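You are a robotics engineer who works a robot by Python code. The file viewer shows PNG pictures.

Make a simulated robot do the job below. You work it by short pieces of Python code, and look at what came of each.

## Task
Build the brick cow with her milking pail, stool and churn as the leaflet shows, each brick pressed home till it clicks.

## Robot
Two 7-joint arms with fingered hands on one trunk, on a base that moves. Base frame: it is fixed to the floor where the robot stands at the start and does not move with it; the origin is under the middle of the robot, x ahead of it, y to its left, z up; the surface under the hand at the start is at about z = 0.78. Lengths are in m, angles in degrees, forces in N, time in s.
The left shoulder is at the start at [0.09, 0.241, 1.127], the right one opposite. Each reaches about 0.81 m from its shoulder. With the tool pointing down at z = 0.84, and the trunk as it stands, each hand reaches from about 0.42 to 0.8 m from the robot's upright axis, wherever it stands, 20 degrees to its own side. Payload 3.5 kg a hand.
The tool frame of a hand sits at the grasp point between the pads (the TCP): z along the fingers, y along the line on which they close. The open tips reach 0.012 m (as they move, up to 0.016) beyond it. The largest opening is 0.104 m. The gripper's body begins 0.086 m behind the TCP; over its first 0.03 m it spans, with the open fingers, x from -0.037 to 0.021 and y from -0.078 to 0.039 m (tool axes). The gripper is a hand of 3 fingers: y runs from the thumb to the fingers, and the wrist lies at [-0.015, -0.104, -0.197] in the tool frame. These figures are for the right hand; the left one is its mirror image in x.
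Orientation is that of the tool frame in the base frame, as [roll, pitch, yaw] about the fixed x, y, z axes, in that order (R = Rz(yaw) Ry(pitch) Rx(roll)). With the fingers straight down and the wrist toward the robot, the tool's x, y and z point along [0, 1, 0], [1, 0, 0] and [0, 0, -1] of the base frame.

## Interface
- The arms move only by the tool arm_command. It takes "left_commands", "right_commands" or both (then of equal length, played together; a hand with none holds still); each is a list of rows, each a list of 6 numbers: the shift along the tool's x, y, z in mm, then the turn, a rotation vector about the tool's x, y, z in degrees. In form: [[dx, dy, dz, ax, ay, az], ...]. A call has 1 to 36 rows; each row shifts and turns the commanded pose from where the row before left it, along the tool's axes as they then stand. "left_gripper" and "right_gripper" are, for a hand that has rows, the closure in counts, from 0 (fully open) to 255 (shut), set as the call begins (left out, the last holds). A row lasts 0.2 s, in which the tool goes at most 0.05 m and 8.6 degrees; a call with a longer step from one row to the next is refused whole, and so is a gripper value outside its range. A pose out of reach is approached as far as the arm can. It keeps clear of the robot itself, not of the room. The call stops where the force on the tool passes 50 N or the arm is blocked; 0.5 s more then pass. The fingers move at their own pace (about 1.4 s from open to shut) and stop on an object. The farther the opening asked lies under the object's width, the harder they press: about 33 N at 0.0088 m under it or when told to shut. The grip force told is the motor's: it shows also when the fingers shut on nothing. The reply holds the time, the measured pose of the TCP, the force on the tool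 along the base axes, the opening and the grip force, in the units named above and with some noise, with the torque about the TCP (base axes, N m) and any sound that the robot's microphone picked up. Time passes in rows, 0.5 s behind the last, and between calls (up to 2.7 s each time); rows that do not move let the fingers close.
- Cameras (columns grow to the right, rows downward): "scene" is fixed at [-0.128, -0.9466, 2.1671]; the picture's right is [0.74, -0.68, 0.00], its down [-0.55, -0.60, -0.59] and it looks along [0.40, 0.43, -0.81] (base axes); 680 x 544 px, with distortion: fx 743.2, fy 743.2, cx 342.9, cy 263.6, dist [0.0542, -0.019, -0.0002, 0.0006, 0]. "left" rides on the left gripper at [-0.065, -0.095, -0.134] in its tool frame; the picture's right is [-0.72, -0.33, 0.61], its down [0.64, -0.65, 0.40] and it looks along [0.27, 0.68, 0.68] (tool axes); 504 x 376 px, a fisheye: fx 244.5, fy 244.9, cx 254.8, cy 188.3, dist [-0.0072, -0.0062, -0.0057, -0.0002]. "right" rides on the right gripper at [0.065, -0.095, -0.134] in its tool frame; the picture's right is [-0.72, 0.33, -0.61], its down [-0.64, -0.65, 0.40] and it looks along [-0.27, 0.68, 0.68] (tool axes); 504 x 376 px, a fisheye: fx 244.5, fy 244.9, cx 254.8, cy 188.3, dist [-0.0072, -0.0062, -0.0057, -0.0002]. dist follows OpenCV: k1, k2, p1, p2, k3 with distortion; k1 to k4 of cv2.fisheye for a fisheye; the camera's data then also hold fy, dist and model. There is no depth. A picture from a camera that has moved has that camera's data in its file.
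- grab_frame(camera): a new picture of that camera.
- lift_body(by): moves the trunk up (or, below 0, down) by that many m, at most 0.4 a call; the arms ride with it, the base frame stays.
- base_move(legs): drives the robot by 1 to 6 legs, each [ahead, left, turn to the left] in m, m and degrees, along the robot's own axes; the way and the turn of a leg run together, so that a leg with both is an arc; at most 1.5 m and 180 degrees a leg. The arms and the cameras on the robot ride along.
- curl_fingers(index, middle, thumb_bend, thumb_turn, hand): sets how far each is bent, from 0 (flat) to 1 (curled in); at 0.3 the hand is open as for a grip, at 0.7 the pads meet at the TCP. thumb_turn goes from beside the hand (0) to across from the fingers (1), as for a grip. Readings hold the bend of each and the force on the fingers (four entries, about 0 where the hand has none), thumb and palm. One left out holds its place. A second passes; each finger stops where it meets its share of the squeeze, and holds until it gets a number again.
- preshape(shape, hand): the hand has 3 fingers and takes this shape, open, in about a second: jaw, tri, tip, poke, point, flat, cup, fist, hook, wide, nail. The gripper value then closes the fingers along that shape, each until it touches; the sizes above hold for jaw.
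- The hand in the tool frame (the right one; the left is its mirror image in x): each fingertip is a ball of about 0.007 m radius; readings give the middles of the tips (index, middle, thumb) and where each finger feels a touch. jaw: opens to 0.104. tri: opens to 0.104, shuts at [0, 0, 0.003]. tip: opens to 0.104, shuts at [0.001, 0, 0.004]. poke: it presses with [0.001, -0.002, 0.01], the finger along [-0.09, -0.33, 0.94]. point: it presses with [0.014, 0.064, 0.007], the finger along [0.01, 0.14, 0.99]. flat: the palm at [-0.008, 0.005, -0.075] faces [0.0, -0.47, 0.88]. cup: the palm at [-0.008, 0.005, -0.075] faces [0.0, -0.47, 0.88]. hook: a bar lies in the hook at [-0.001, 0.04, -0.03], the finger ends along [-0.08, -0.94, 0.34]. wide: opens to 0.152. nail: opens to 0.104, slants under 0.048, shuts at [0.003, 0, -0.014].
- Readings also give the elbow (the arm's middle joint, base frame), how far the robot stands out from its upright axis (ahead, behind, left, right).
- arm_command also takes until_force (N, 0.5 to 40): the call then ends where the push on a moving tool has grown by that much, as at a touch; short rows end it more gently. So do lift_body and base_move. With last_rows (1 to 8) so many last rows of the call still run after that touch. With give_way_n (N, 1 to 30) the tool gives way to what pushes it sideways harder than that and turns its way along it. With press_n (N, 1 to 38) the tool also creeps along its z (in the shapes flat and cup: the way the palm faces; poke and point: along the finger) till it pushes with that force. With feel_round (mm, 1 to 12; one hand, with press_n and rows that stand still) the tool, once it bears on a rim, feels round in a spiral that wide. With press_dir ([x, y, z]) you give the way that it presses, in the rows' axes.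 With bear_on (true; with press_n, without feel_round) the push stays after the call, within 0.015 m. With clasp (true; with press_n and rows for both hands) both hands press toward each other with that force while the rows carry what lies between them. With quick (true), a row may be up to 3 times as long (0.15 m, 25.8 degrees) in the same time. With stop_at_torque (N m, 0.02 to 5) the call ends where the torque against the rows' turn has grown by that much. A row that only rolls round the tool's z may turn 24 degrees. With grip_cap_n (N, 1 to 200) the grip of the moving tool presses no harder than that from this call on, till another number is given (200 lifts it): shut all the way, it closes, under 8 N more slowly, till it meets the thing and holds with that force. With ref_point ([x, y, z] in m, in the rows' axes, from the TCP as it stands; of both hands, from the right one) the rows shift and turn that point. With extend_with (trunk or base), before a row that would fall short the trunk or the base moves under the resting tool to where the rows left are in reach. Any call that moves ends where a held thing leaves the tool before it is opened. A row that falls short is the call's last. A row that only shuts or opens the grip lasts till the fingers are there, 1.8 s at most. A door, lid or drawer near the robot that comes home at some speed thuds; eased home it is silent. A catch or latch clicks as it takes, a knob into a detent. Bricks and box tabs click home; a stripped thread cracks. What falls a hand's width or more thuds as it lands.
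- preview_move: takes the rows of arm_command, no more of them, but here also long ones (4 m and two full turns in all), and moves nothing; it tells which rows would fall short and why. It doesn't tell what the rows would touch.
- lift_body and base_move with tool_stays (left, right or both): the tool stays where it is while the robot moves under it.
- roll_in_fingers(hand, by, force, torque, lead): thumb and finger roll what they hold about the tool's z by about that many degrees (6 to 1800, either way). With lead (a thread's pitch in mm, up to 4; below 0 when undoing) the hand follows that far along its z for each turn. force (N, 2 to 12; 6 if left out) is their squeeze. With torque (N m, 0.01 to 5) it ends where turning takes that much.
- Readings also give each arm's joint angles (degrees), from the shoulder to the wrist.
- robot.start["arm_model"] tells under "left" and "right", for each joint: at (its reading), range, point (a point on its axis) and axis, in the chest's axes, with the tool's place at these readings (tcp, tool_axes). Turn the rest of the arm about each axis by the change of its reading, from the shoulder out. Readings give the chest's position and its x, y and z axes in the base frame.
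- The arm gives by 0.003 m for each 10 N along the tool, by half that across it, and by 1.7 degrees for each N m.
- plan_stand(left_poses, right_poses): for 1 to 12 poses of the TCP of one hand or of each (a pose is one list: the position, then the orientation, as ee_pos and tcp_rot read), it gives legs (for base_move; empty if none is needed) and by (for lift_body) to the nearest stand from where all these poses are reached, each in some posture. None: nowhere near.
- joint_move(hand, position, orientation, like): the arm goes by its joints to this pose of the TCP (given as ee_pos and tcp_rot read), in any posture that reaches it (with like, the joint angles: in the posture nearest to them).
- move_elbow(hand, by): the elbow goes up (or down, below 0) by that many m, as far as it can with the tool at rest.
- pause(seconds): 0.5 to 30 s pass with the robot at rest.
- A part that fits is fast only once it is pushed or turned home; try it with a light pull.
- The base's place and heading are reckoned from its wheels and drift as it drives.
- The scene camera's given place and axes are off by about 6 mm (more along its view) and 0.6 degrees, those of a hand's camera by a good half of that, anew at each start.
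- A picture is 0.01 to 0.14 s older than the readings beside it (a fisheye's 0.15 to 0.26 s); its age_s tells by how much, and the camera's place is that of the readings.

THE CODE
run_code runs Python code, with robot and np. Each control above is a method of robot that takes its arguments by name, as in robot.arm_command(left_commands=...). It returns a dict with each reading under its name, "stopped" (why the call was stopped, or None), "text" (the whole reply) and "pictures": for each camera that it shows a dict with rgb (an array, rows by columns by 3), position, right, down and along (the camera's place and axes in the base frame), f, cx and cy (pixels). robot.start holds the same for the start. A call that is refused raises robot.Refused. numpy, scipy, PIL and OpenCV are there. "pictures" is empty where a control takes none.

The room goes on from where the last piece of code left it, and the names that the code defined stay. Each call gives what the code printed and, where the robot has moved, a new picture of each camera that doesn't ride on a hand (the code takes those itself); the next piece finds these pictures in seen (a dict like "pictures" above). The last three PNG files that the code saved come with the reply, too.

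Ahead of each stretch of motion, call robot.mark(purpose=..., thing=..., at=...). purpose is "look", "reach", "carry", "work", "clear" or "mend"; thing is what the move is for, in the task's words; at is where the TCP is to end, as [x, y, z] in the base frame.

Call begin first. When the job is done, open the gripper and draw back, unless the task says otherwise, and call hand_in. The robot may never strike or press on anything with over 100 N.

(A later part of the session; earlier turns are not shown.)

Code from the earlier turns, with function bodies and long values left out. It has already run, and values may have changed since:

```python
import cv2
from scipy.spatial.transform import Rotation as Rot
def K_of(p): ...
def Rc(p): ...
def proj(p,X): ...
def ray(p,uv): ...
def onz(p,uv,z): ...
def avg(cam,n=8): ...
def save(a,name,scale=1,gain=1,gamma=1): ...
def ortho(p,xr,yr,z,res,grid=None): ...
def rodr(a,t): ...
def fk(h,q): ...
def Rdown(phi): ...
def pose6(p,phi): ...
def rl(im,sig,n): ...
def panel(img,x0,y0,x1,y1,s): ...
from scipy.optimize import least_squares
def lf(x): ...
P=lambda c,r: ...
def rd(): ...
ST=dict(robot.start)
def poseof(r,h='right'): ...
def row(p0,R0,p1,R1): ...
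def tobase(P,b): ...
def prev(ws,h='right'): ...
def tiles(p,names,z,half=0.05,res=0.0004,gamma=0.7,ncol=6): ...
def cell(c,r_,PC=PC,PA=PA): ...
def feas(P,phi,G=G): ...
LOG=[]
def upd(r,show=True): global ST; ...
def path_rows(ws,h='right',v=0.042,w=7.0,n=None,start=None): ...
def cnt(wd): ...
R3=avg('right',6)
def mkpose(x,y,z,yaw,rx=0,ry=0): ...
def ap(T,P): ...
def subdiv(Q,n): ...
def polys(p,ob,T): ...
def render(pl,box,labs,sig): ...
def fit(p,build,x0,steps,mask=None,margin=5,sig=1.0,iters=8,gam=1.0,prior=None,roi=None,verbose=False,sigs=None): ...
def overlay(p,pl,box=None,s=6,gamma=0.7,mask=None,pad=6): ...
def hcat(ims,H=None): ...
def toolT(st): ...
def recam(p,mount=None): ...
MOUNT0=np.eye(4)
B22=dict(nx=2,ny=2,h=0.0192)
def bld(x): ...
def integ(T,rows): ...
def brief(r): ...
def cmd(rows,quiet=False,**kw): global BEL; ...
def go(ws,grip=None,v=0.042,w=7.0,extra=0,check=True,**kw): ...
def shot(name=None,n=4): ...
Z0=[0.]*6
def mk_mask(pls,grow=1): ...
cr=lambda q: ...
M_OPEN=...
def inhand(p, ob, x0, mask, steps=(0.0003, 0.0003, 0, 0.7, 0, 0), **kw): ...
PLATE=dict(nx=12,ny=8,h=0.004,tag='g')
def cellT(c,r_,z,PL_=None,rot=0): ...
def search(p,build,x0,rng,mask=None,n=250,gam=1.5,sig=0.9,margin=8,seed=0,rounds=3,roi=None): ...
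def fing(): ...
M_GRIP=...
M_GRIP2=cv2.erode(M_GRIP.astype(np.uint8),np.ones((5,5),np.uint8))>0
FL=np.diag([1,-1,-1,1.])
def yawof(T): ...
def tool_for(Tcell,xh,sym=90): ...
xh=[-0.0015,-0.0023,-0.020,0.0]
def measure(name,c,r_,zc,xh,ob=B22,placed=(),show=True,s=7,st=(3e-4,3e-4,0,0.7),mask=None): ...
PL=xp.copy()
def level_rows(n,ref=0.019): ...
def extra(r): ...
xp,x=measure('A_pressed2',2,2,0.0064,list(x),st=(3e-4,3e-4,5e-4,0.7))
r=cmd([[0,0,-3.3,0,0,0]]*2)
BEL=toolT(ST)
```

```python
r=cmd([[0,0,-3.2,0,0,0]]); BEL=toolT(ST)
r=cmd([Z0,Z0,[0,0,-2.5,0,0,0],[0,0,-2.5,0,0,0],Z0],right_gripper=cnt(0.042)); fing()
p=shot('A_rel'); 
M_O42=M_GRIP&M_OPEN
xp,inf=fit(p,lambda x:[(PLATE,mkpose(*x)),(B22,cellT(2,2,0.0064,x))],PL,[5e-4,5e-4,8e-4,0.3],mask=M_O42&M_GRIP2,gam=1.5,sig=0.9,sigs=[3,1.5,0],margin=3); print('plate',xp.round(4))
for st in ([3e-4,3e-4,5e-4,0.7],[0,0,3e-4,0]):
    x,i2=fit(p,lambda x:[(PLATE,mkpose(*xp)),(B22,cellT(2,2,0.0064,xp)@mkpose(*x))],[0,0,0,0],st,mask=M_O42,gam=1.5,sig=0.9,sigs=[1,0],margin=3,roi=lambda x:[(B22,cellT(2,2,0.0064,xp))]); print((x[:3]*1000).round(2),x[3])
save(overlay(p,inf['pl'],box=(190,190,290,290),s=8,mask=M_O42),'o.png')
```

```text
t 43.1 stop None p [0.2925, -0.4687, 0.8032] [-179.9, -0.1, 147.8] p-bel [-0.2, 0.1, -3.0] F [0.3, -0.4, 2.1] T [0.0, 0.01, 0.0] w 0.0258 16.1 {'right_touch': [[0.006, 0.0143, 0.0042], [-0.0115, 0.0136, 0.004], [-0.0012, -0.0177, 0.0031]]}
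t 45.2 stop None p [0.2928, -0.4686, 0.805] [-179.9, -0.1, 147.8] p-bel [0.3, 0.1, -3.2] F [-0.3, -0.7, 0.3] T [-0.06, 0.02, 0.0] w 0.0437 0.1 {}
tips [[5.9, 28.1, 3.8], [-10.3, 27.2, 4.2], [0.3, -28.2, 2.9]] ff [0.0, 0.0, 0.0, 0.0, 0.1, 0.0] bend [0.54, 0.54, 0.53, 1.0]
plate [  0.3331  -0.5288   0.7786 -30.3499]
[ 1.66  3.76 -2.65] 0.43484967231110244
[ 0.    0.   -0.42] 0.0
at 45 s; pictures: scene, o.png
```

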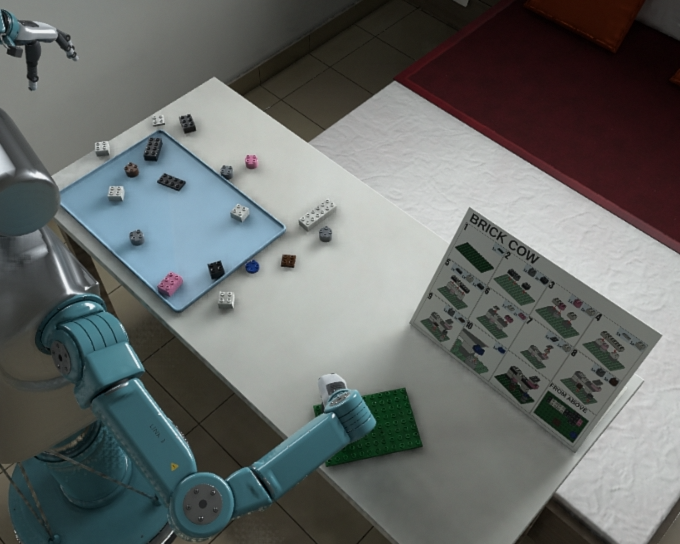

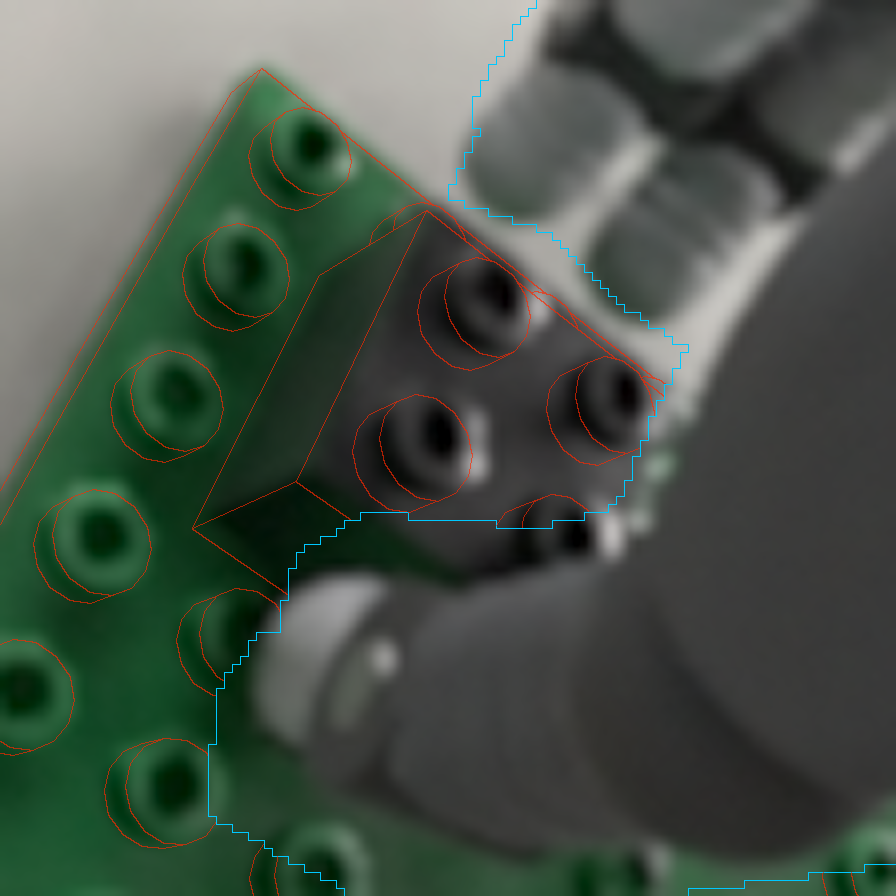

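```python
PL=xp.copy()
r=cmd([[0,0,-1.5,0,0,0],Z0,Z0,Z0],right_gripper=cnt(0.0215)); fing()
robot.mark(purpose='work',thing='black 2x2 brick (hind foot)',at=[0.293,-0.469,0.805])
r=cmd([Z0]*6,press_n=22); fing(); extra(r)
xp,x=measure('A_pressed3',2,2,0.0064,[-0.002,-0.003,-0.022,2],st=(3e-4,3e-4,0,0.7))
```

```text
t 46.5 stop None p [0.2932, -0.4702, 0.8078] [-179.9, -0.1, 147.8] p-bel [0.7, -1.5, -1.9] F [1.1, -0.6, 0.4] T [0.0, 0.0, 0.0] w 0.0251 24.5 {'right_mean force': [-0.13, 0.1, -0.21], 'right_touch': [[0.0058, 0.0171, 0.0023], [-0.0103, 0.016, 0.0023], [0.0006, -0.016, 0.002]]}
tips [[5.6, 20.3, 2.9], [-10.9, 19.9, 2.6], [0.4, -19.7, 1.6]] ff [18.5, 10.0, 0.0, 0.0, 28.4, 0.0] bend [0.61, 0.6, 0.59, 1.0]
t 48.2 stop None p [0.2937, -0.4674, 0.8048] [179.8, 0.4, 148.0] p-bel [1.2, 1.3, -4.9] F [-3.9, -0.9, 22.6] T [-0.08, 0.05, 0.04] w 0.0272 22.0 {'right_mean force': [-3.25, -0.96, 16.79], 'right_touch': [[0.005, 0.0145, 0.0028], [-0.011, 0.0134, 0.0031], [0.0011, -0.0171, 0.0017]], 'heard': 'click'}
tips [[5.4, 18.3, 3.4], [-11.2, 18.9, 3.4], [0.5, -21.6, 2.5]] ff [14.9, 7.9, 0.0, 0.1, 25.9, 0.1] bend [0.62, 0.62, 0.58, 1.0]
['heard: click']
plate [  0.3318  -0.5275   0.7775 -31.9065]
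hand [ -3.42  -4.45 -22.  ] 2.52
rel [ 3.49  3.46 -1.04] 2.42
at 48 s; pictures: scene, o.png
```

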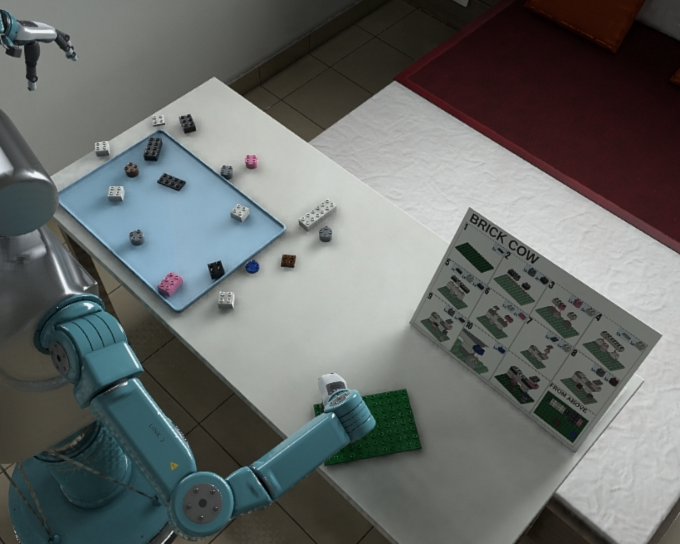

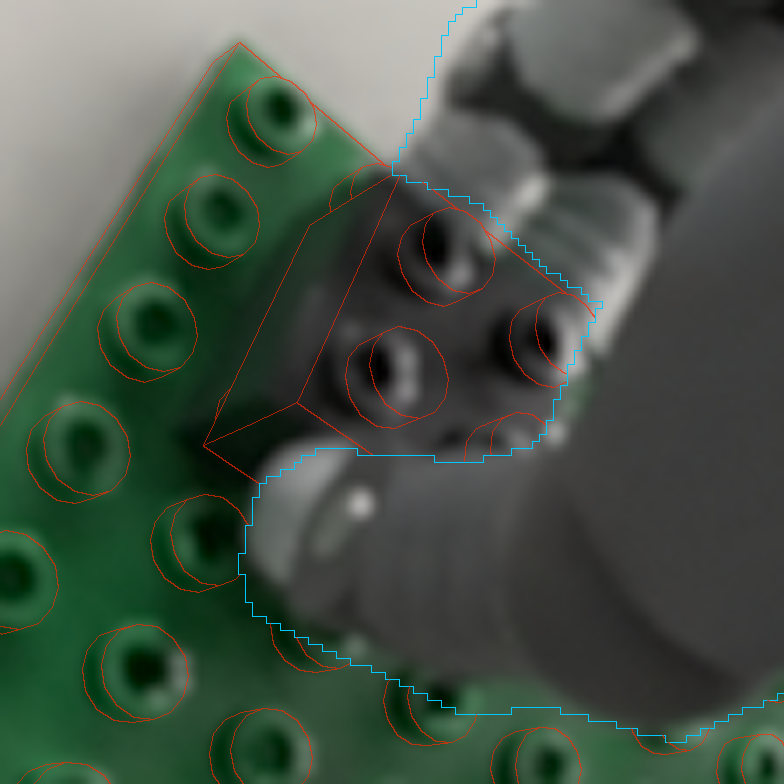

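```python
# mount correction: z from the fingertip-on-stud contact, sideways from the fingertips in the picture
tp=np.array(LOG[2]['right_fingertips']); q0=recam({**R3,'T':np.eye(4)},MOUNT0); u0=proj(q0,tp)+[-2.5,-1.3]
def mres(dd):
    m=MOUNT0.copy(); m[:3,3]+=[dd[0],dd[1],-0.0038]; return (proj(recam({**R3,'T':np.eye(4)},m),tp)-u0).ravel()
dd=least_squares(mres,[0,0],x_scale=1e-3).x; print(dd)
MOUNT=MOUNT0.copy(); MOUNT[:3,3]+=[dd[0],dd[1],-0.0038]; print(MOUNT[:3,3])
def unload(mm=None):
    global BEL
    f=ST['right_contact_force'][2]; mm=mm or 0.42*f
    r=cmd([[0,0,-mm/2,0,0,0]]*2); BEL=toolT(ST); return r
unload()
pA=shot('A_home')
robot.mark(purpose='clear',thing='black 2x2 brick (hind foot)',at=[0.294,-0.468,0.84])
r=cmd([Z0,Z0,[0,0,-6,0,0,0],[0,0,-12,0,0,0],[0,0,-12,0,0,0]],right_gripper=cnt(0.056))
p=shot('A_done')
PL[2]=0.7808
xp,inf=fit(p,lambda x:[(PLATE,mkpose(*x)),(B22,cellT(2,2,0.0064,x))],PL,[5e-4,5e-4,8e-4,0.3],mask=M_OPEN,gam=1.5,sig=0.9,sigs=[3,1.5,0],margin=3); print('plate',xp.round(4))
PL=xp.copy()
for st in ([3e-4,3e-4,0,0.7],[0,0,3e-4,0]):
    x,i2=fit(p,lambda x:[(PLATE,mkpose(*xp)),(B22,cellT(2,2,0.0064,xp)@mkpose(*x))],[0,0,0,0],st,mask=M_OPEN,gam=1.5,sig=0.9,sigs=[1,0],margin=3,roi=lambda x:[(B22,cellT(2,2,0.0064,xp))]); print((x[:3]*1000).round(2),x[3])
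save(overlay(p,inf['pl'],box=(170,210,270,310),s=8,mask=M_OPEN),'o.png')
```

```text
[-0.00062395 -0.00203934]
[ 0.06346079 -0.09533066 -0.13795   ]
t 49.0 stop None p [0.2941, -0.4682, 0.8056] [179.8, 0.5, 147.8] p-bel [0.5, -0.8, -8.7] F [1.4, -0.2, 3.0] T [0.03, -0.03, 0.01] w 0.0263 17.9 {'right_touch': [[0.0073, 0.0148, 0.0045], [-0.011, 0.0149, 0.0034], [0.0013, -0.0176, 0.0026]]}
t 51.5 stop None p [0.2937, -0.4689, 0.8335] [179.8, 0.1, 147.9] p-bel [-0.1, -0.8, -2.1] F [0.7, -0.3, 0.5] T [-0.04, -0.02, 0.0] w 0.0552 0.0 {}
plate [  0.3319  -0.5294   0.7845 -31.5251]
[-0.5   0.04  0.  ] -0.4055970559962452
[ 0.    0.   -0.37] 0.0
at 52 s; pictures: scene, o.png
```

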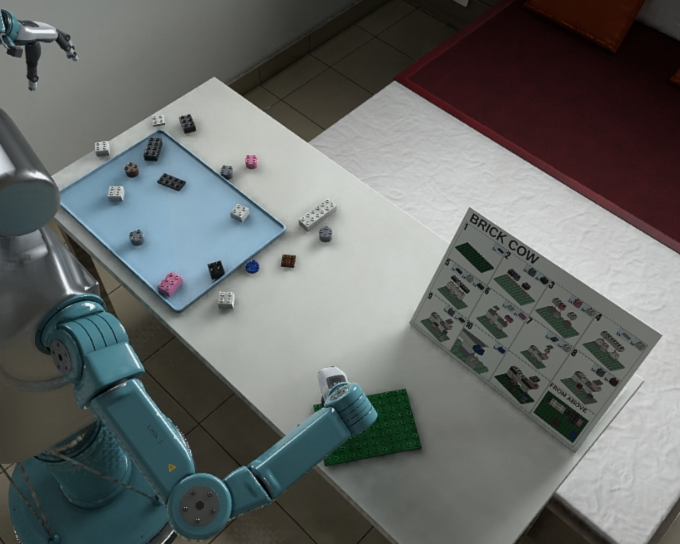

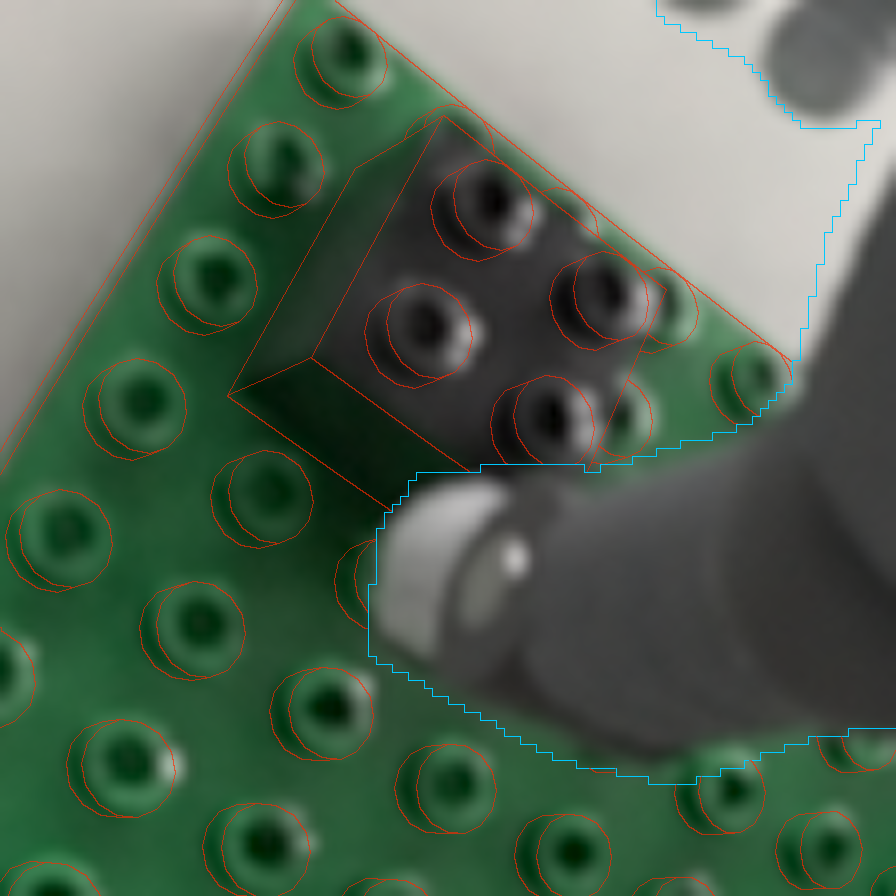

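```python
ZT=0.7808; HB=0.0064; HH=0.0192
BUILT=[(dict(nx=2,ny=2,h=HH,tag='k'),2,2,HB,0)]
def scene_objs(x,p,extra=()):
    L=[(ob,cellT(c,r_,z,x,rot)) for ob,c,r_,z,rot in BUILT]+list(extra)
    L.sort(key=lambda a:(round(a[1][2,3],3)//0.003,-np.linalg.norm(a[1][:2,3]-p['position'][:2])))
    return [(PLATE,mkpose(*x))]+L
def fitplate(p,mask,extra=(),x0=None,sigs=(3,1.5,0)):
    return fit(p,lambda x:scene_objs(x,p)+list(extra),PL if x0 is None else x0,[5e-4,5e-4,8e-4,0.3],mask=mask,gam=1.5,sig=0.9,sigs=list(sigs),margin=3)
xq,_=fitplate(pA,M_GRIP2); rel=np.linalg.inv(pA['T']@FL)@cellT(2,2,HB,xq); print('in hand at home',(rel[:3,3]*1000).round(2),yawof(rel))
def anchor(p,xp):
    """put the belief of the tool height on the known plate height"""
    global PL
    BEL[2,3]+=ZT-xp[2]; PL=np.array([xp[0],xp[1],ZT,xp[3]])
anchor(p,xp); BEL[:3,:3]=toolT(ST)[:3,:3]
RND=dict(nx=2,ny=2,h=HH,round=1)
robot.mark(purpose='reach',thing='grey round brick (pail)',at=[0.591,-0.121,0.8005])
go([([0.33,-0.43,0.865],Rdown(50)),([0.52,-0.19,0.872],Rdown(8)),([0.590,-0.122,0.84],Rdown(-5))],extra=1)
def findbrick(p,ob,x0,mask=None,rng=(0.006,0.006,0,10),s=8,others=(),name='o.png',gam=1.5,n=200):
    mask=M_OPEN if mask is None else mask
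    b=lambda x:list(others)+[(ob,mkpose(*x))]; roi=lambda x:[(ob,mkpose(*x))]
    x=search(p,b,x0,rng,mask=mask,roi=roi,gam=gam,n=n)
    x,inf=fit(p,b,x,[3e-4,3e-4,0,0.8],mask=mask,gam=gam,sig=0.9,sigs=[0],margin=3,roi=roi)
    print('brick',x.round(4),'rms',round(inf['rms'],4),'sd',inf['sd'].round(4))
    save(overlay(p,inf['pl'],box=inf['box'],s=s,mask=mask,pad=14),name); return x
p=shot('g1_hov'); xb=findbrick(p,RND,[0.591,-0.121,ZT,-5])
```

```text
in hand at home [ -0.66   0.74 -18.54] -179.6562344920654
t 55.0 stop None p [0.5889, -0.1235, 0.8411] [-179.6, 0.2, 85.1] p-bel [-1.1, -1.5, 1.1] F [0.3, -0.3, 0.9] T [-0.01, 0.04, -0.04] w 0.055 0.1 {}
brick [ 0.5949 -0.1211  0.7808 -4.8965] rms 0.0555 sd [1.000e-04 1.000e-04 0.000e+00 3.527e-01]
at 55 s; pictures: scene, o.png
```

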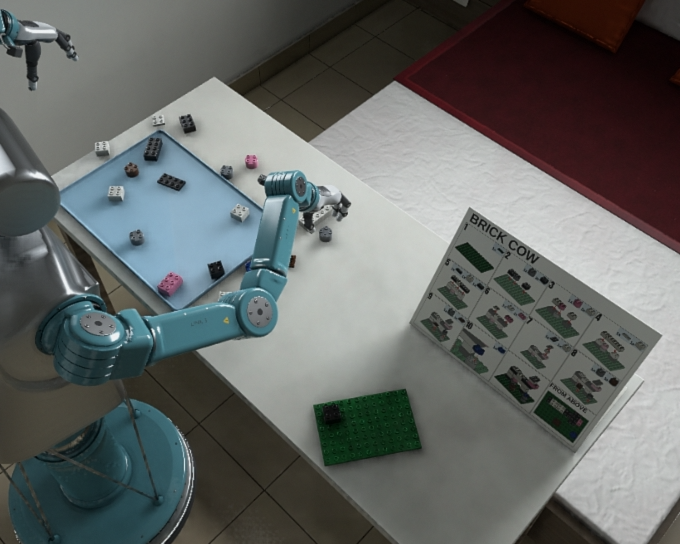

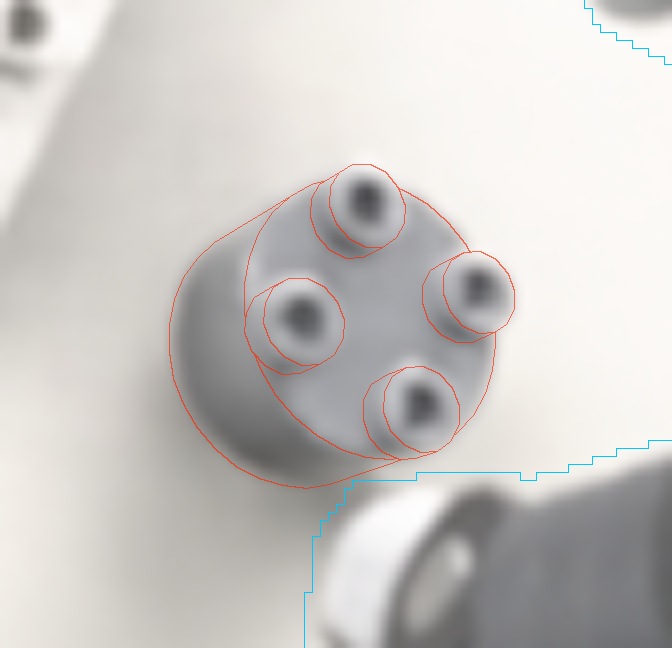

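```python
def grasp(xb,zin=0.0195,ask=0.0215,sym=90,X=0.0,Y=0.0007,name='g',via=0.012):
    Tt=tool_for(mkpose(*xb),[X,Y,-zin,0],sym)
    go([(Tt[:3,3]+[0,0,via],Tt[:3,:3]),(Tt[:3,3],Tt[:3,:3])],v=0.02)
    r=cmd([Z0],right_gripper=cnt(ask)); fing()
    return shot(name)
def handfit(p,ob,x0,bg=(),st=(3e-4,3e-4,0,0.7),mask=None,rng=(0.002,0.002,0,4),prior=None):
    mask=M_GRIP if mask is None else mask
    F=p['T']@FL; b=lambda x:list(bg)+[(ob,F@mkpose(*x))]; roi=lambda x:[(ob,F@mkpose(*x))]
    x=search(p,b if len(bg)<1 else roi,x0,rng,mask=mask,n=80,margin=2,roi=roi)
    x,inf=fit(p,b,x,st,mask=mask,gam=1.5,sig=0.9,sigs=[0],margin=2,roi=roi,prior=prior); print('hand',np.round(x[:3]*1000,2),np.round(x[3:],2),'rms',round(inf['rms'],4))
    return x,inf
p=grasp(xb,ask=0.020,name='g1_grip')
xh,inf=handfit(p,RND,[0,0.0007,-0.0195,0])
save(overlay(p,inf['pl'],box=(205,205,280,270),s=8,mask=M_GRIP),'o.png')
```

```text
t 56.2 stop None p [0.5956, -0.1222, 0.8006] [-179.6, 0.2, 85.2] p-bel [0.0, -1.0, 0.3] F [-0.3, -0.4, 0.1] T [0.02, 0.0, 0.01] w 0.055 0.0 {}
t 57.7 stop None p [0.5955, -0.1222, 0.8007] [-179.6, 0.2, 85.2] p-bel [-0.1, -1.0, 0.4] F [0.4, 0.3, 0.7] T [-0.01, 0.03, -0.02] w 0.0226 20.7 {'right_mean force': [0.1, -0.07, 0.01], 'right_touch': [[0.0059, 0.0153, 0.0036], [-0.0082, 0.0143, 0.0037], [-0.0005, -0.0153, 0.002]]}
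tips [[8.1, 18.5, 3.8], [-10.6, 19.0, 3.6], [-0.5, -20.1, 1.7]] ff [15.3, 7.8, 0.1, 0.1, 24.3, 0.0] bend [0.62, 0.62, 0.59, 1.0]
hand [ -0.8   -1.57 -19.5 ] [0.96] rms 0.0871
at 58 s; pictures: scene, o.png
```

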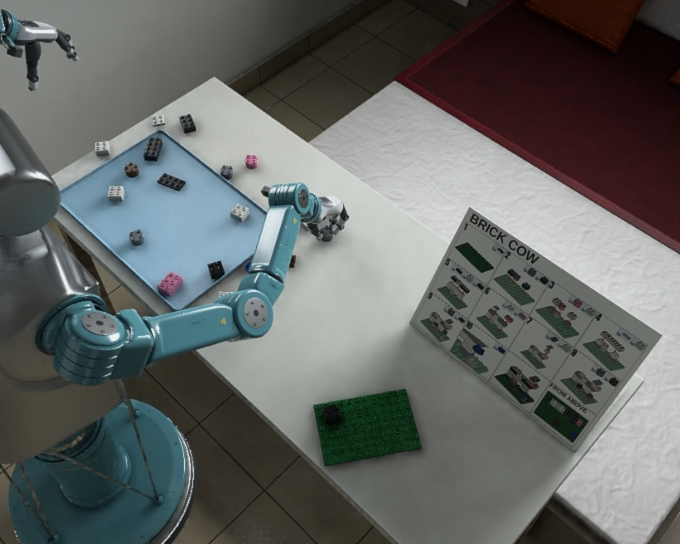

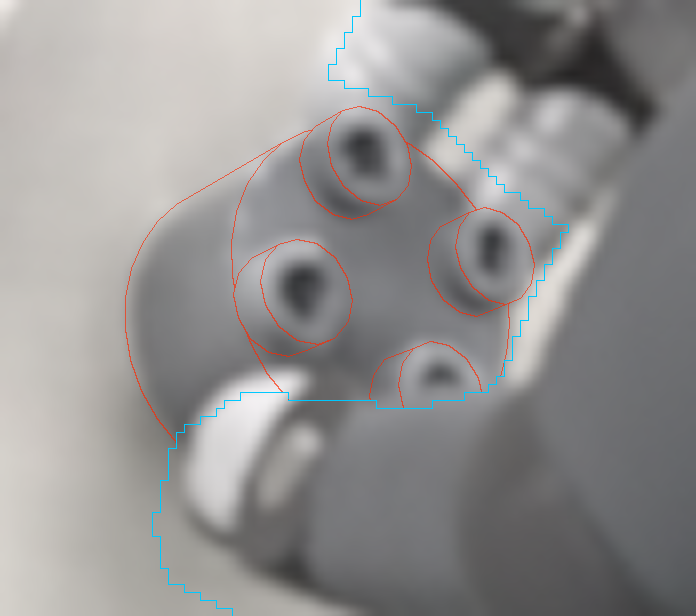

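```python
def hover_measure(name,ob,xh,c,r_,zc,sym=90,mask=None,rot=0,anch=True,box=(195,195,285,285),s=7,rng=(0.0015,0.0015,0,3)):
    mask=M_GRIP if mask is None else mask
    p=shot(name); F=p['T']@FL
    m2=cv2.erode(mask.astype(np.uint8),np.ones((5,5),np.uint8))>0
    xp,i1=fitplate(p,m2,extra=[(ob,F@mkpose(*xh))]); print('plate',xp.round(4),round(i1['rms'],4))
    x,inf=handfit(p,ob,xh,bg=scene_objs(xp,p),mask=mask,rng=rng)
    rel=np.linalg.inv(cellT(c,r_,zc,xp,rot))@F@mkpose(*x); print('rel',(rel[:3,3]*1000).round(2),round((yawof(rel)+45)%90-45,2))
    save(overlay(p,inf['pl'],box=box,s=s,mask=mask),'o.png')
    if anch: anchor(p,xp)
    return x
Tt=tool_for(cellT(4,2,HB,rot=180),xh,360); print(Tt[:3,3],yawof(Tt))
robot.mark(purpose='carry',thing='grey round brick (pail)',at=[float(v) for v in Tt[:3,3]])
p0=BEL[:3,3].copy()
go([(p0+[-0.003,-0.003,0.022],BEL[:3,:3]),([0.46,-0.30,0.85],Rdown(27)),(Tt[:3,3]+[0,0,0.031],Tt[:3,:3])],extra=1); fing()
xh=hover_measure('g1_over',RND,xh,4,2,HB)
```

```text
[ 0.31982485 -0.48626792  0.8067    ] 147.51692286944282
t 61.2 stop None p [0.3178, -0.488, 0.8399] [-179.7, -0.2, 147.5] p-bel [-2.0, -1.7, 2.2] F [0.0, -0.1, -0.2] T [0.01, 0.02, -0.03] w 0.024 15.1 {'right_touch': [[0.0047, 0.0141, 0.0041], [-0.0093, 0.0129, 0.0043], [-0.0007, -0.0163, 0.0024]]}
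tips [[6.4, 18.3, 3.7], [-10.6, 19.0, 3.6], [-0.1, -20.7, 3.3]] ff [9.4, 4.4, 0.1, 0.1, 13.0, 0.1] bend [0.61, 0.62, 0.59, 1.0]
plate [  0.3321  -0.5293   0.7779 -31.6038] 0.0299
hand [ -0.63   0.05 -19.5 ] [2.73] rms 0.0612
rel [-0.4  -1.9  33.91] 1.85
at 61 s; pictures: scene, o.png
```

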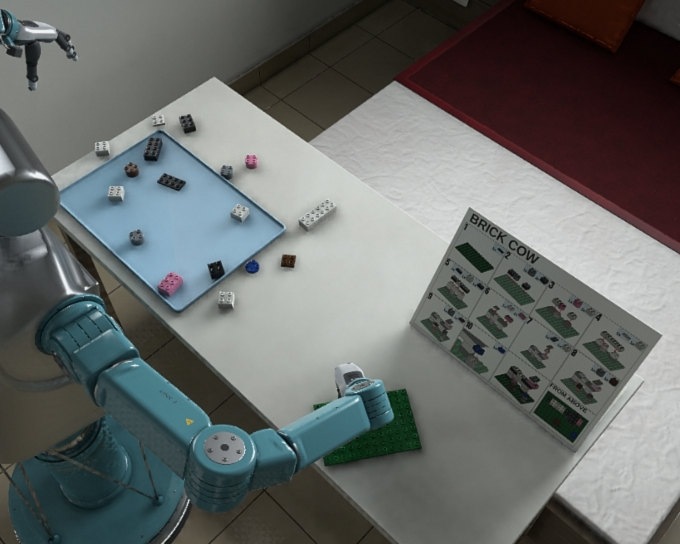

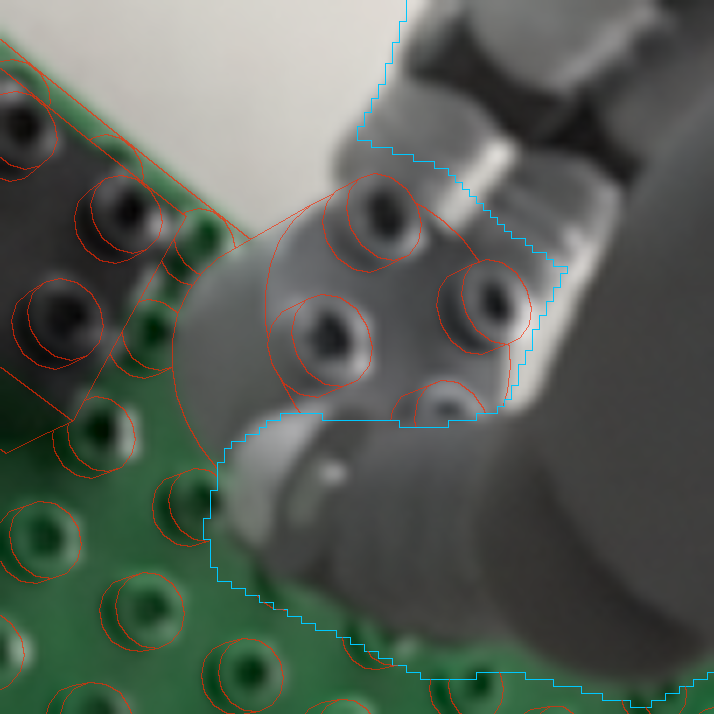

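```python
def udir(): return np.array([np.cos(np.radians(PL[3])),np.sin(np.radians(PL[3])),0])
def lower(xh,c,r_,zc,dz=0.007,side=0.0,sym=90,rot=0):
    Tt=tool_for(cellT(c,r_,zc,rot=rot),xh,sym); P_=Tt[:3,3]; R_=Tt[:3,:3]; h0=BEL[2,3]-P_[2]
    ws=[(P_+[0,0,dz],R_)]
    if side: ws=[(P_+[0,0,min(h0-0.004,0.025)]+side*udir(),R_),(P_+[0,0,0.014]+side*udir(),R_),(P_+[0,0,dz]+0.25*side*udir(),R_)]
    elif h0>dz+0.01: ws=[(P_+[0,0,dz+0.006],R_)]+ws
    return go(ws,v=0.014,extra=1)
xh[3]=2.0
lower(xh,4,2,HB,side=0.0012); fing()
xh=hover_measure('g1_low',RND,xh,4,2,HB)
```

```text
t 62.4 stop None p [0.3196, -0.486, 0.8111] [-179.7, -0.1, 146.6] p-bel [-1.8, -1.0, -2.6] F [0.2, -0.2, -0.7] T [-0.01, -0.04, -0.01] w 0.0239 15.1 {'right_touch': [[0.0049, 0.0138, 0.0037], [-0.0095, 0.0124, 0.0038], [-0.0009, -0.0164, 0.0024]]}
tips [[6.4, 18.3, 3.7], [-10.6, 19.0, 3.6], [-0.1, -20.7, 3.3]] ff [9.3, 4.5, 0.0, 0.0, 13.1, 0.1] bend [0.61, 0.62, 0.59, 1.0]
plate [  0.3333  -0.5292   0.7811 -31.7931] 0.0263
hand [ -0.38   0.26 -19.5 ] [1.35] rms 0.0545
rel [-1.01 -0.96  6.75] -0.46
at 62 s; pictures: scene, o.png
```

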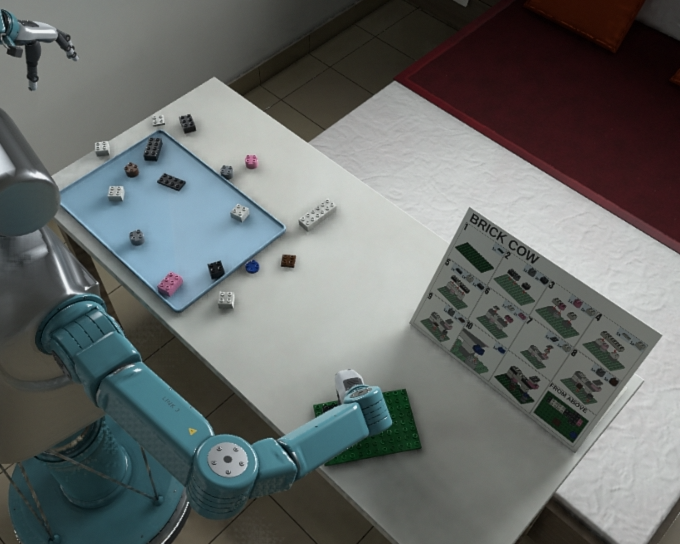

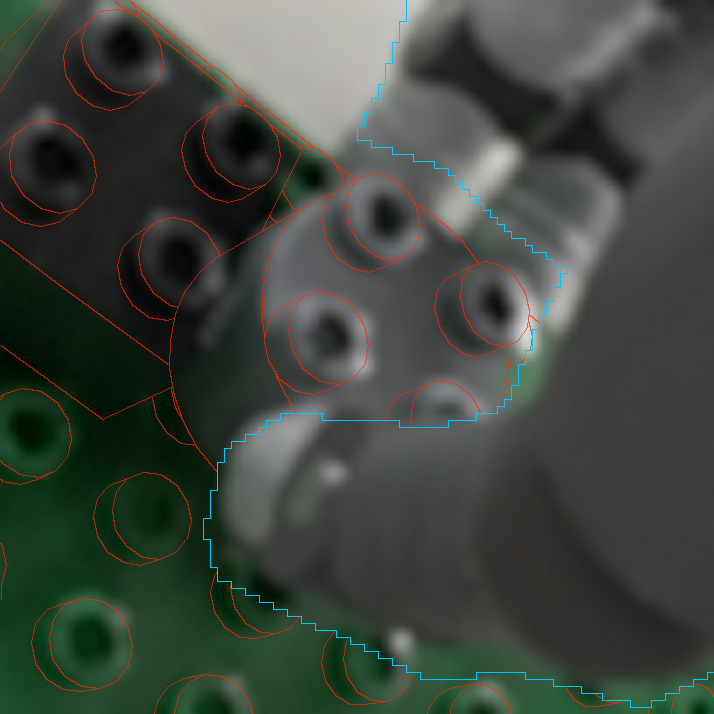

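```python
def seat(xh,c,r_,zc,sym=90,rot=0,dxy=(0,0),uf=4):
    Tt=tool_for(cellT(c,r_,zc,rot=rot)@mkpose(dxy[0],dxy[1],0,0),xh,sym); h0=BEL[2,3]-Tt[2,3]
    r0=row(BEL[:3,3],BEL[:3,:3],Tt[:3,3]+[0,0,h0-0.0006],Tt[:3,:3]); n=int(np.ceil((h0+0.002)/0.0016))
    z0=ST['right_ee_pos'][2]; B0=BEL.copy()
    r=cmd([r0,Z0]+[[0,0,1.6,0,0,0]]*n,until_force=uf,quiet=True)
    print('seat:',(r['stopped'] or '')[:18],'h0',round(h0*1000,1),'reading dz',round((r['right_ee_pos'][2]-z0)*1000,1),'F',r['right_contact_force'],'heard',r.get('heard'))
    return r
def press(N=22,n=5):
    r=cmd([Z0]*n,press_n=N); fing(); return r
xh=np.array([-0.00063,0.00005,-0.0195,1.7])
seat(xh,4,2,HB)
robot.mark(purpose='work',thing='grey round brick (pail)',at=[0.321,-0.485,0.806])
r=press()
```

```text
seat: stopped in row 5 ( h0 6.7 reading dz -0.5 F [0.2, -0.8, 1.3] heard None
t 65.3 stop None p [0.3216, -0.4851, 0.8055] [-179.8, 0.4, 146.6] p-bel [1.3, 0.1, -5.1] F [-4.9, -1.0, 20.3] T [-0.02, 0.01, 0.04] w 0.0254 20.8 {'right_mean force': [-3.47, -0.39, 13.78], 'right_touch': [[0.0042, 0.0131, 0.0025], [-0.0085, 0.0125, 0.0026], [-0.0001, -0.0175, 0.0022]], 'heard': 'click'}
tips [[6.1, 16.9, 3.1], [-11.0, 15.9, 3.0], [0.6, -21.5, 1.8]] ff [14.2, 6.8, 0.0, 0.1, 23.1, 0.0] bend [0.63, 0.64, 0.58, 1.0]
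at 65 s; pictures: scene
```

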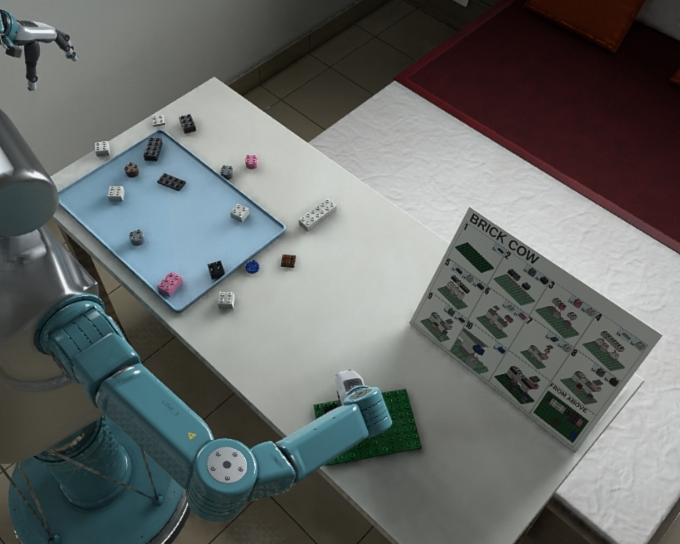

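```python
def release(name,built,thing,opening=0.056,up=0.030,box=(170,205,280,310),mask=None,s=6):
    mask=M_OPEN if mask is None else mask
    robot.mark(purpose='clear',thing=thing,at=[float(v) for v in BEL[:3,3]+[0,0,up]])
    if ST['right_contact_force'][2]>3: unload()
    u=up*1000
    r=cmd([Z0,Z0,[0,0,-u*0.2,0,0,0],[0,0,-u*0.45,0,0,0],[0,0,-u*0.35,0,0,0]],right_gripper=cnt(opening))
    BEL[:]=toolT(ST)
    p=shot(name)
    if built is not None: BUILT.append(built)
    xp,inf=fitplate(p,mask); print('plate',xp.round(4),round(inf['rms'],4))
    ob,c,r_,z,rot=BUILT[-1]; last=BUILT.pop()
    try:
        for st in ([3e-4,3e-4,0,0.7],[0,0,3e-4,0]):
            x,i2=fit(p,lambda x:scene_objs(xp,p,[(ob,cellT(c,r_,z,xp,rot)@mkpose(*x))]),[0,0,0,0],st,mask=mask,gam=1.5,sig=0.9,sigs=[1,0],margin=2,roi=lambda x:[(ob,cellT(c,r_,z,xp,rot))]); print('off',(x[:3]*1000).round(2),x[3].round(1))
    finally: BUILT.append(last)
    save(overlay(p,inf['pl'],box=box,s=s,mask=mask),'o.png'); anchor(p,xp)
release('g1_done',({**RND,'tag':'d'},4,2,HB,0),'grey round brick (pail)')
q=recam(R3); save(q['rgb'][20:100,10:210],'rim.png',6,gamma=0.9)
```

```text
t 66.3 stop None p [0.323, -0.4851, 0.8063] [-179.8, 0.0, 146.6] p-bel [1.4, -0.1, -7.7] F [2.0, 0.2, 5.1] T [0.03, -0.04, -0.02] w 0.0239 14.4 {'right_touch': [[0.0055, 0.0141, 0.0041], [-0.0085, 0.0126, 0.0029], [-0.0014, -0.0169, 0.0037]]}
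t 69.4 stop None p [0.3202, -0.4854, 0.835] [-179.7, 0.0, 146.6] p-bel [-2.9, -0.4, -1.3] F [-0.5, -0.1, 0.2] T [-0.01, 0.05, 0.03] w 0.0554 0.1 {}
plate [  0.3312  -0.5311   0.7812 -31.964 ] 0.0262
off [0.19 0.56 0.  ] -0.1
off [0.   0.   0.85] 0.0
at 69 s; pictures: scene, o.png, rim.png
```

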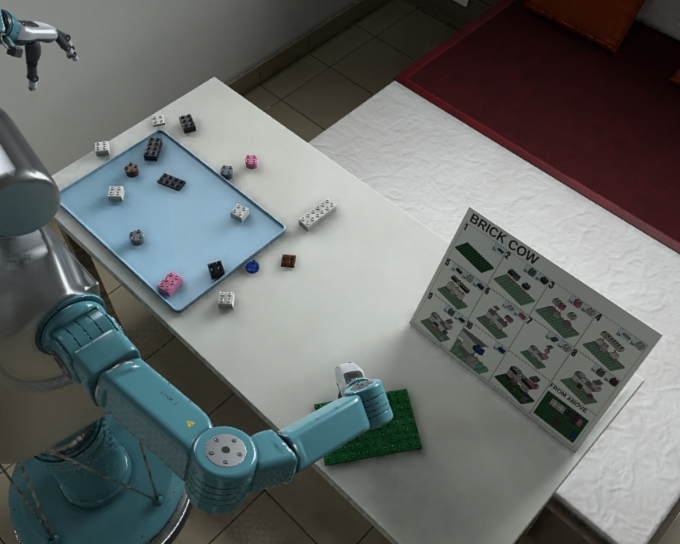

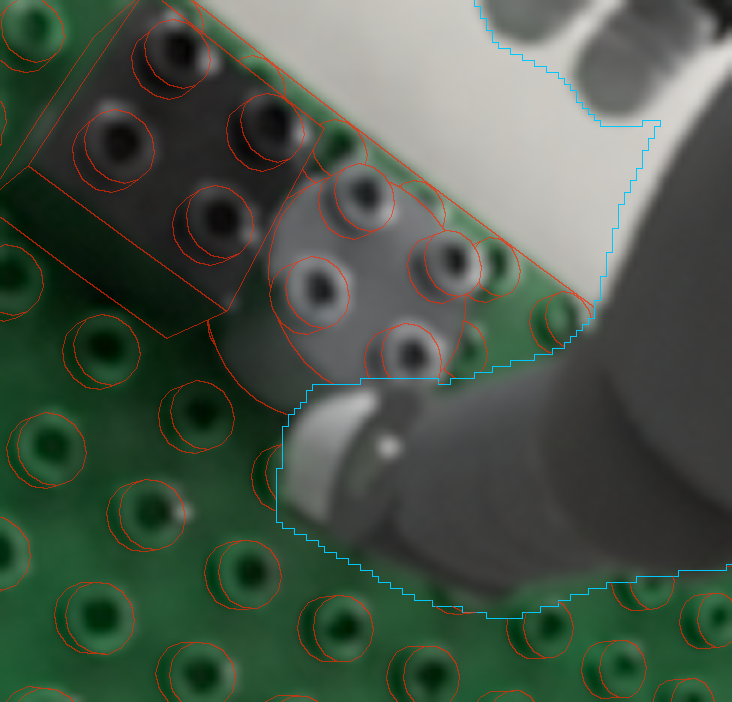

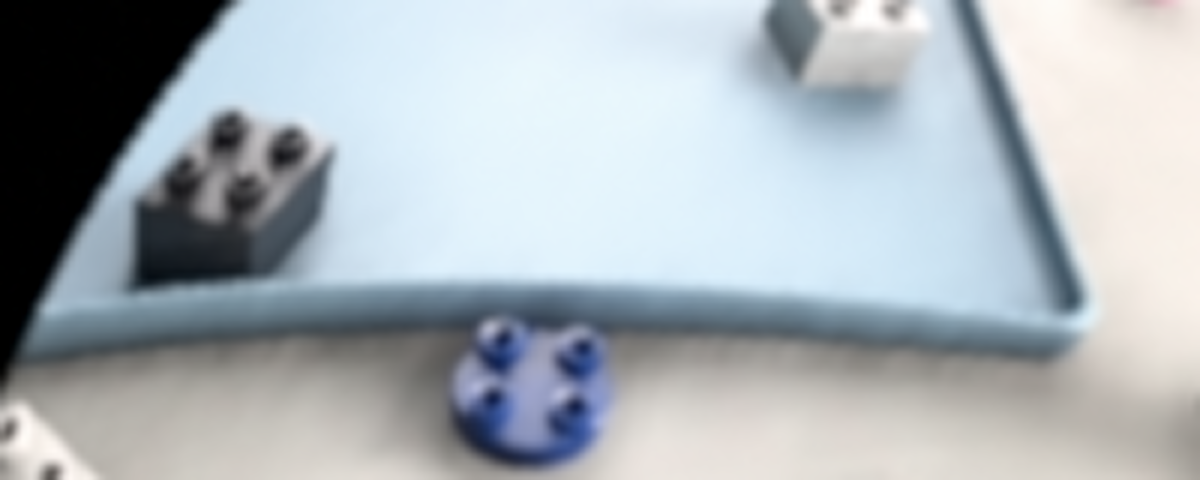

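```python
ZTR=ZT+0.003
robot.mark(purpose='reach',thing='black 2x2 brick (front foot)',at=[0.342,-0.032,0.803])
go([([0.335,-0.43,0.862],Rdown(48)),([0.355,-0.15,0.872],Rdown(-5)),([0.343,-0.033,0.843],Rdown(-22))],extra=1)
p=shot('B_hov'); xb=findbrick(p,B22,[0.343,-0.032,ZTR,68]); print(ST['right_joint angles'])
x,inf=fit(p,lambda x:[(B22,mkpose(*x))],xb,[3e-4,3e-4,8e-4,0.8],mask=M_OPEN,gam=1.5,sig=0.9,sigs=[0],margin=3); print(x)
save(ortho(p,(0.27,0.45),(-0.15,0.04),0.791,0.0003,0.02),'o2.png')
```

```text
t 74.8 stop None p [0.344, -0.0334, 0.8419] [-179.8, 0.0, 67.9] p-bel [1.0, -0.4, -1.1] F [0.7, -0.3, 0.6] T [-0.01, 0.02, 0.0] w 0.0554 0.0 {}
brick [ 3.41500e-01 -3.75000e-02  7.83800e-01  6.81882e+01] rms 0.0232 sd [0.     0.     0.     0.1876]
[94.4, 12.8, -101.0, 116.7, 48.8, -104.4, 125.8]
[ 3.40368959e-01 -3.61673002e-02  7.86488167e-01  6.80771339e+01]
at 75 s; pictures: scene, o.png, o2.png
```

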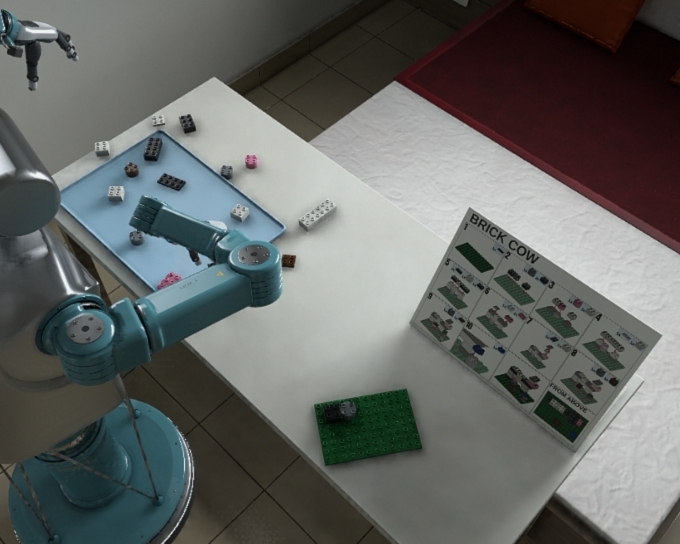

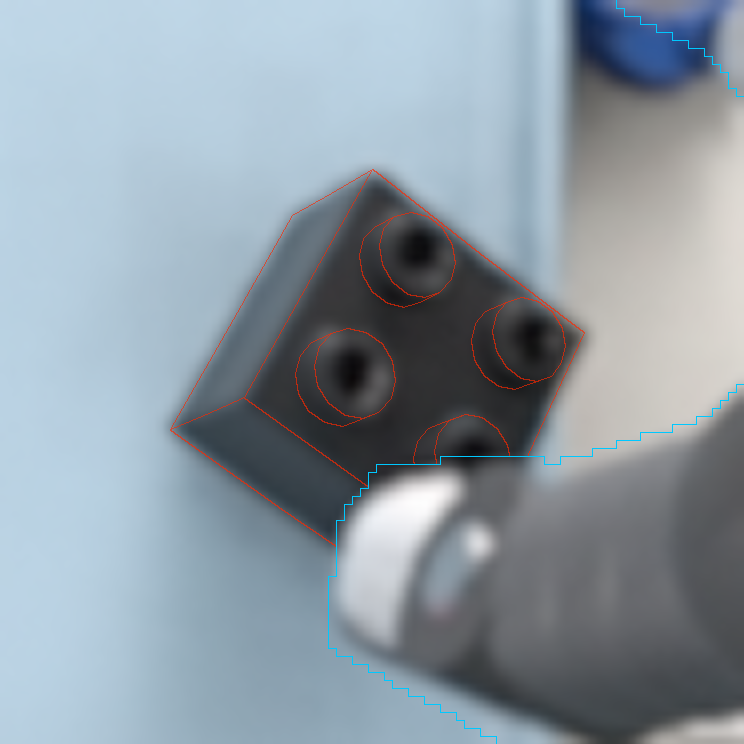

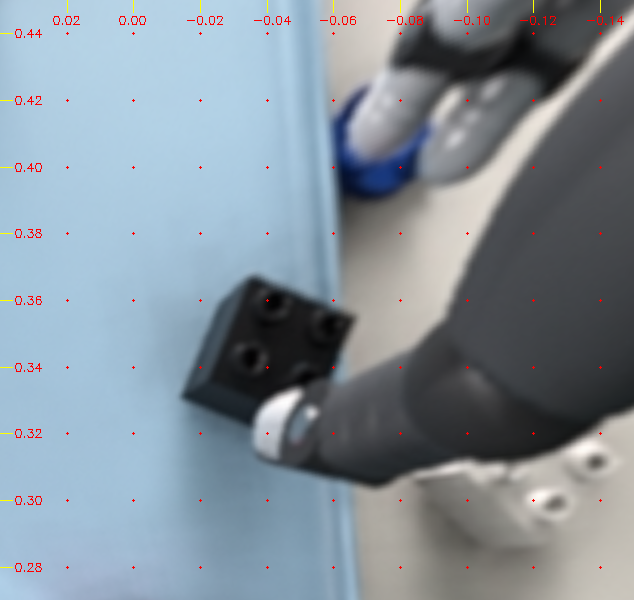

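```python
ZTR=ZT+0.004
def grasp(xb,zin=0.0195,ask=0.0215,sym=90,X=0.0,Y=0.0007,name='g',via=0.014,opening=None,uf=None):
    Tt=tool_for(mkpose(*xb),[X,Y,-zin,0],sym); kw={} if uf is None else dict(until_force=uf)
    r=go([(Tt[:3,3]+[0,0,via],Tt[:3,:3]),(Tt[:3,3],Tt[:3,:3])],v=0.016,grip=None if opening is None else cnt(opening),**kw)
    if r['stopped']: raise RuntimeError('touched')
    r=cmd([Z0],right_gripper=cnt(ask)); fing()
    return shot(name)
xb=np.array([0.3411,-0.037,ZTR,68.1])
p=grasp(xb,X=-0.0015,name='B_grip',opening=0.044,uf=3)
xh,inf=handfit(p,B22,[-0.0015,0.0007,-0.0195,0])
save(overlay(p,inf['pl'],box=(205,205,280,270),s=8,mask=M_GRIP),'o.png')
```

```text
t 77.2 stop stopped in row 5 (right hand): the force on the tool changed by as much as was asked; the commanded pose now lies on the row's line, as far along as the tool got p [0.3435, -0.0341, 0.8053] [-179.8, 0.0, 68.0] p-bel [1.2, 1.8, 1.0] F [-0.6, -0.7, 3.5] T [-0.04, -0.03, -0.01] w 0.0432 0.0 {'right_touch': [None, [-0.0118, 0.0269, 0.0123], None], 'stopped in row 5 (right hand)': "the force on the tool changed by as much as was asked; the commanded pose now lies on the row's line, as far along as the tool got"}
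Traceback (most recent call last):
  File "code45", line 10, in <module>
    p=grasp(xb,X=-0.0015,name='B_grip',opening=0.044,uf=3)
  File "code45", line 6, in grasp
    if r['stopped']: raise RuntimeError('touched')
                     ^^^^^^^^^^^^^^^^^^^^^^^^^^^^^
RuntimeError: touched
at 77 s; pictures: scene
```

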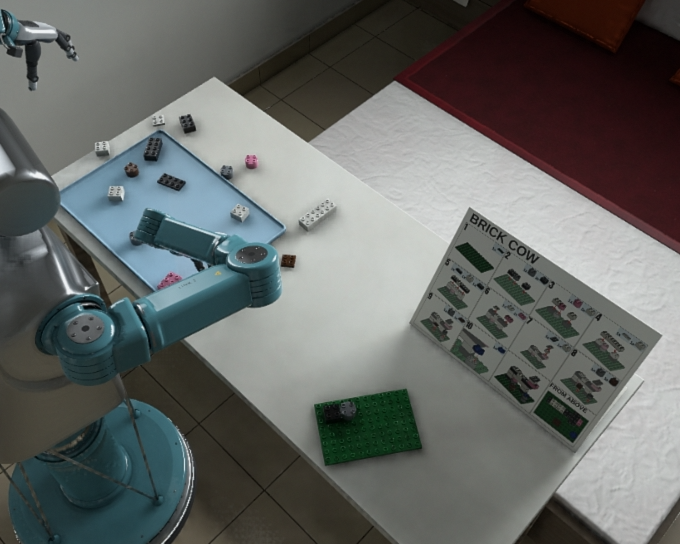

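```python
p=shot('B_open'); M_O44=M_GRIP&M_OPEN
for z in (-0.018,-0.0205,-0.023):
    x,inf=handfit(p,B22,[-0.0015,0.0007+(z+0.0195)*0.65,z,0],mask=M_O44,rng=(0.003,0.003,0,3))
x,inf=handfit(p,B22,[-0.0015,0.0,-0.0205,0],mask=M_O44,st=(3e-4,3e-4,6e-4,0.7))
save(overlay(p,inf['pl'],box=(200,190,285,285),s=8,mask=M_O44),'o.png')
```

```text
hand [ -0.23   3.54 -18.  ] [-0.34] rms 0.0269
hand [ -1.03   1.81 -20.5 ] [-0.15] rms 0.0206
hand [ -1.96  -0.08 -23.  ] [-0.34] rms 0.0215
hand [ -0.84   2.2  -19.94] [-0.15] rms 0.0227
at 77 s; pictures: o.png
```

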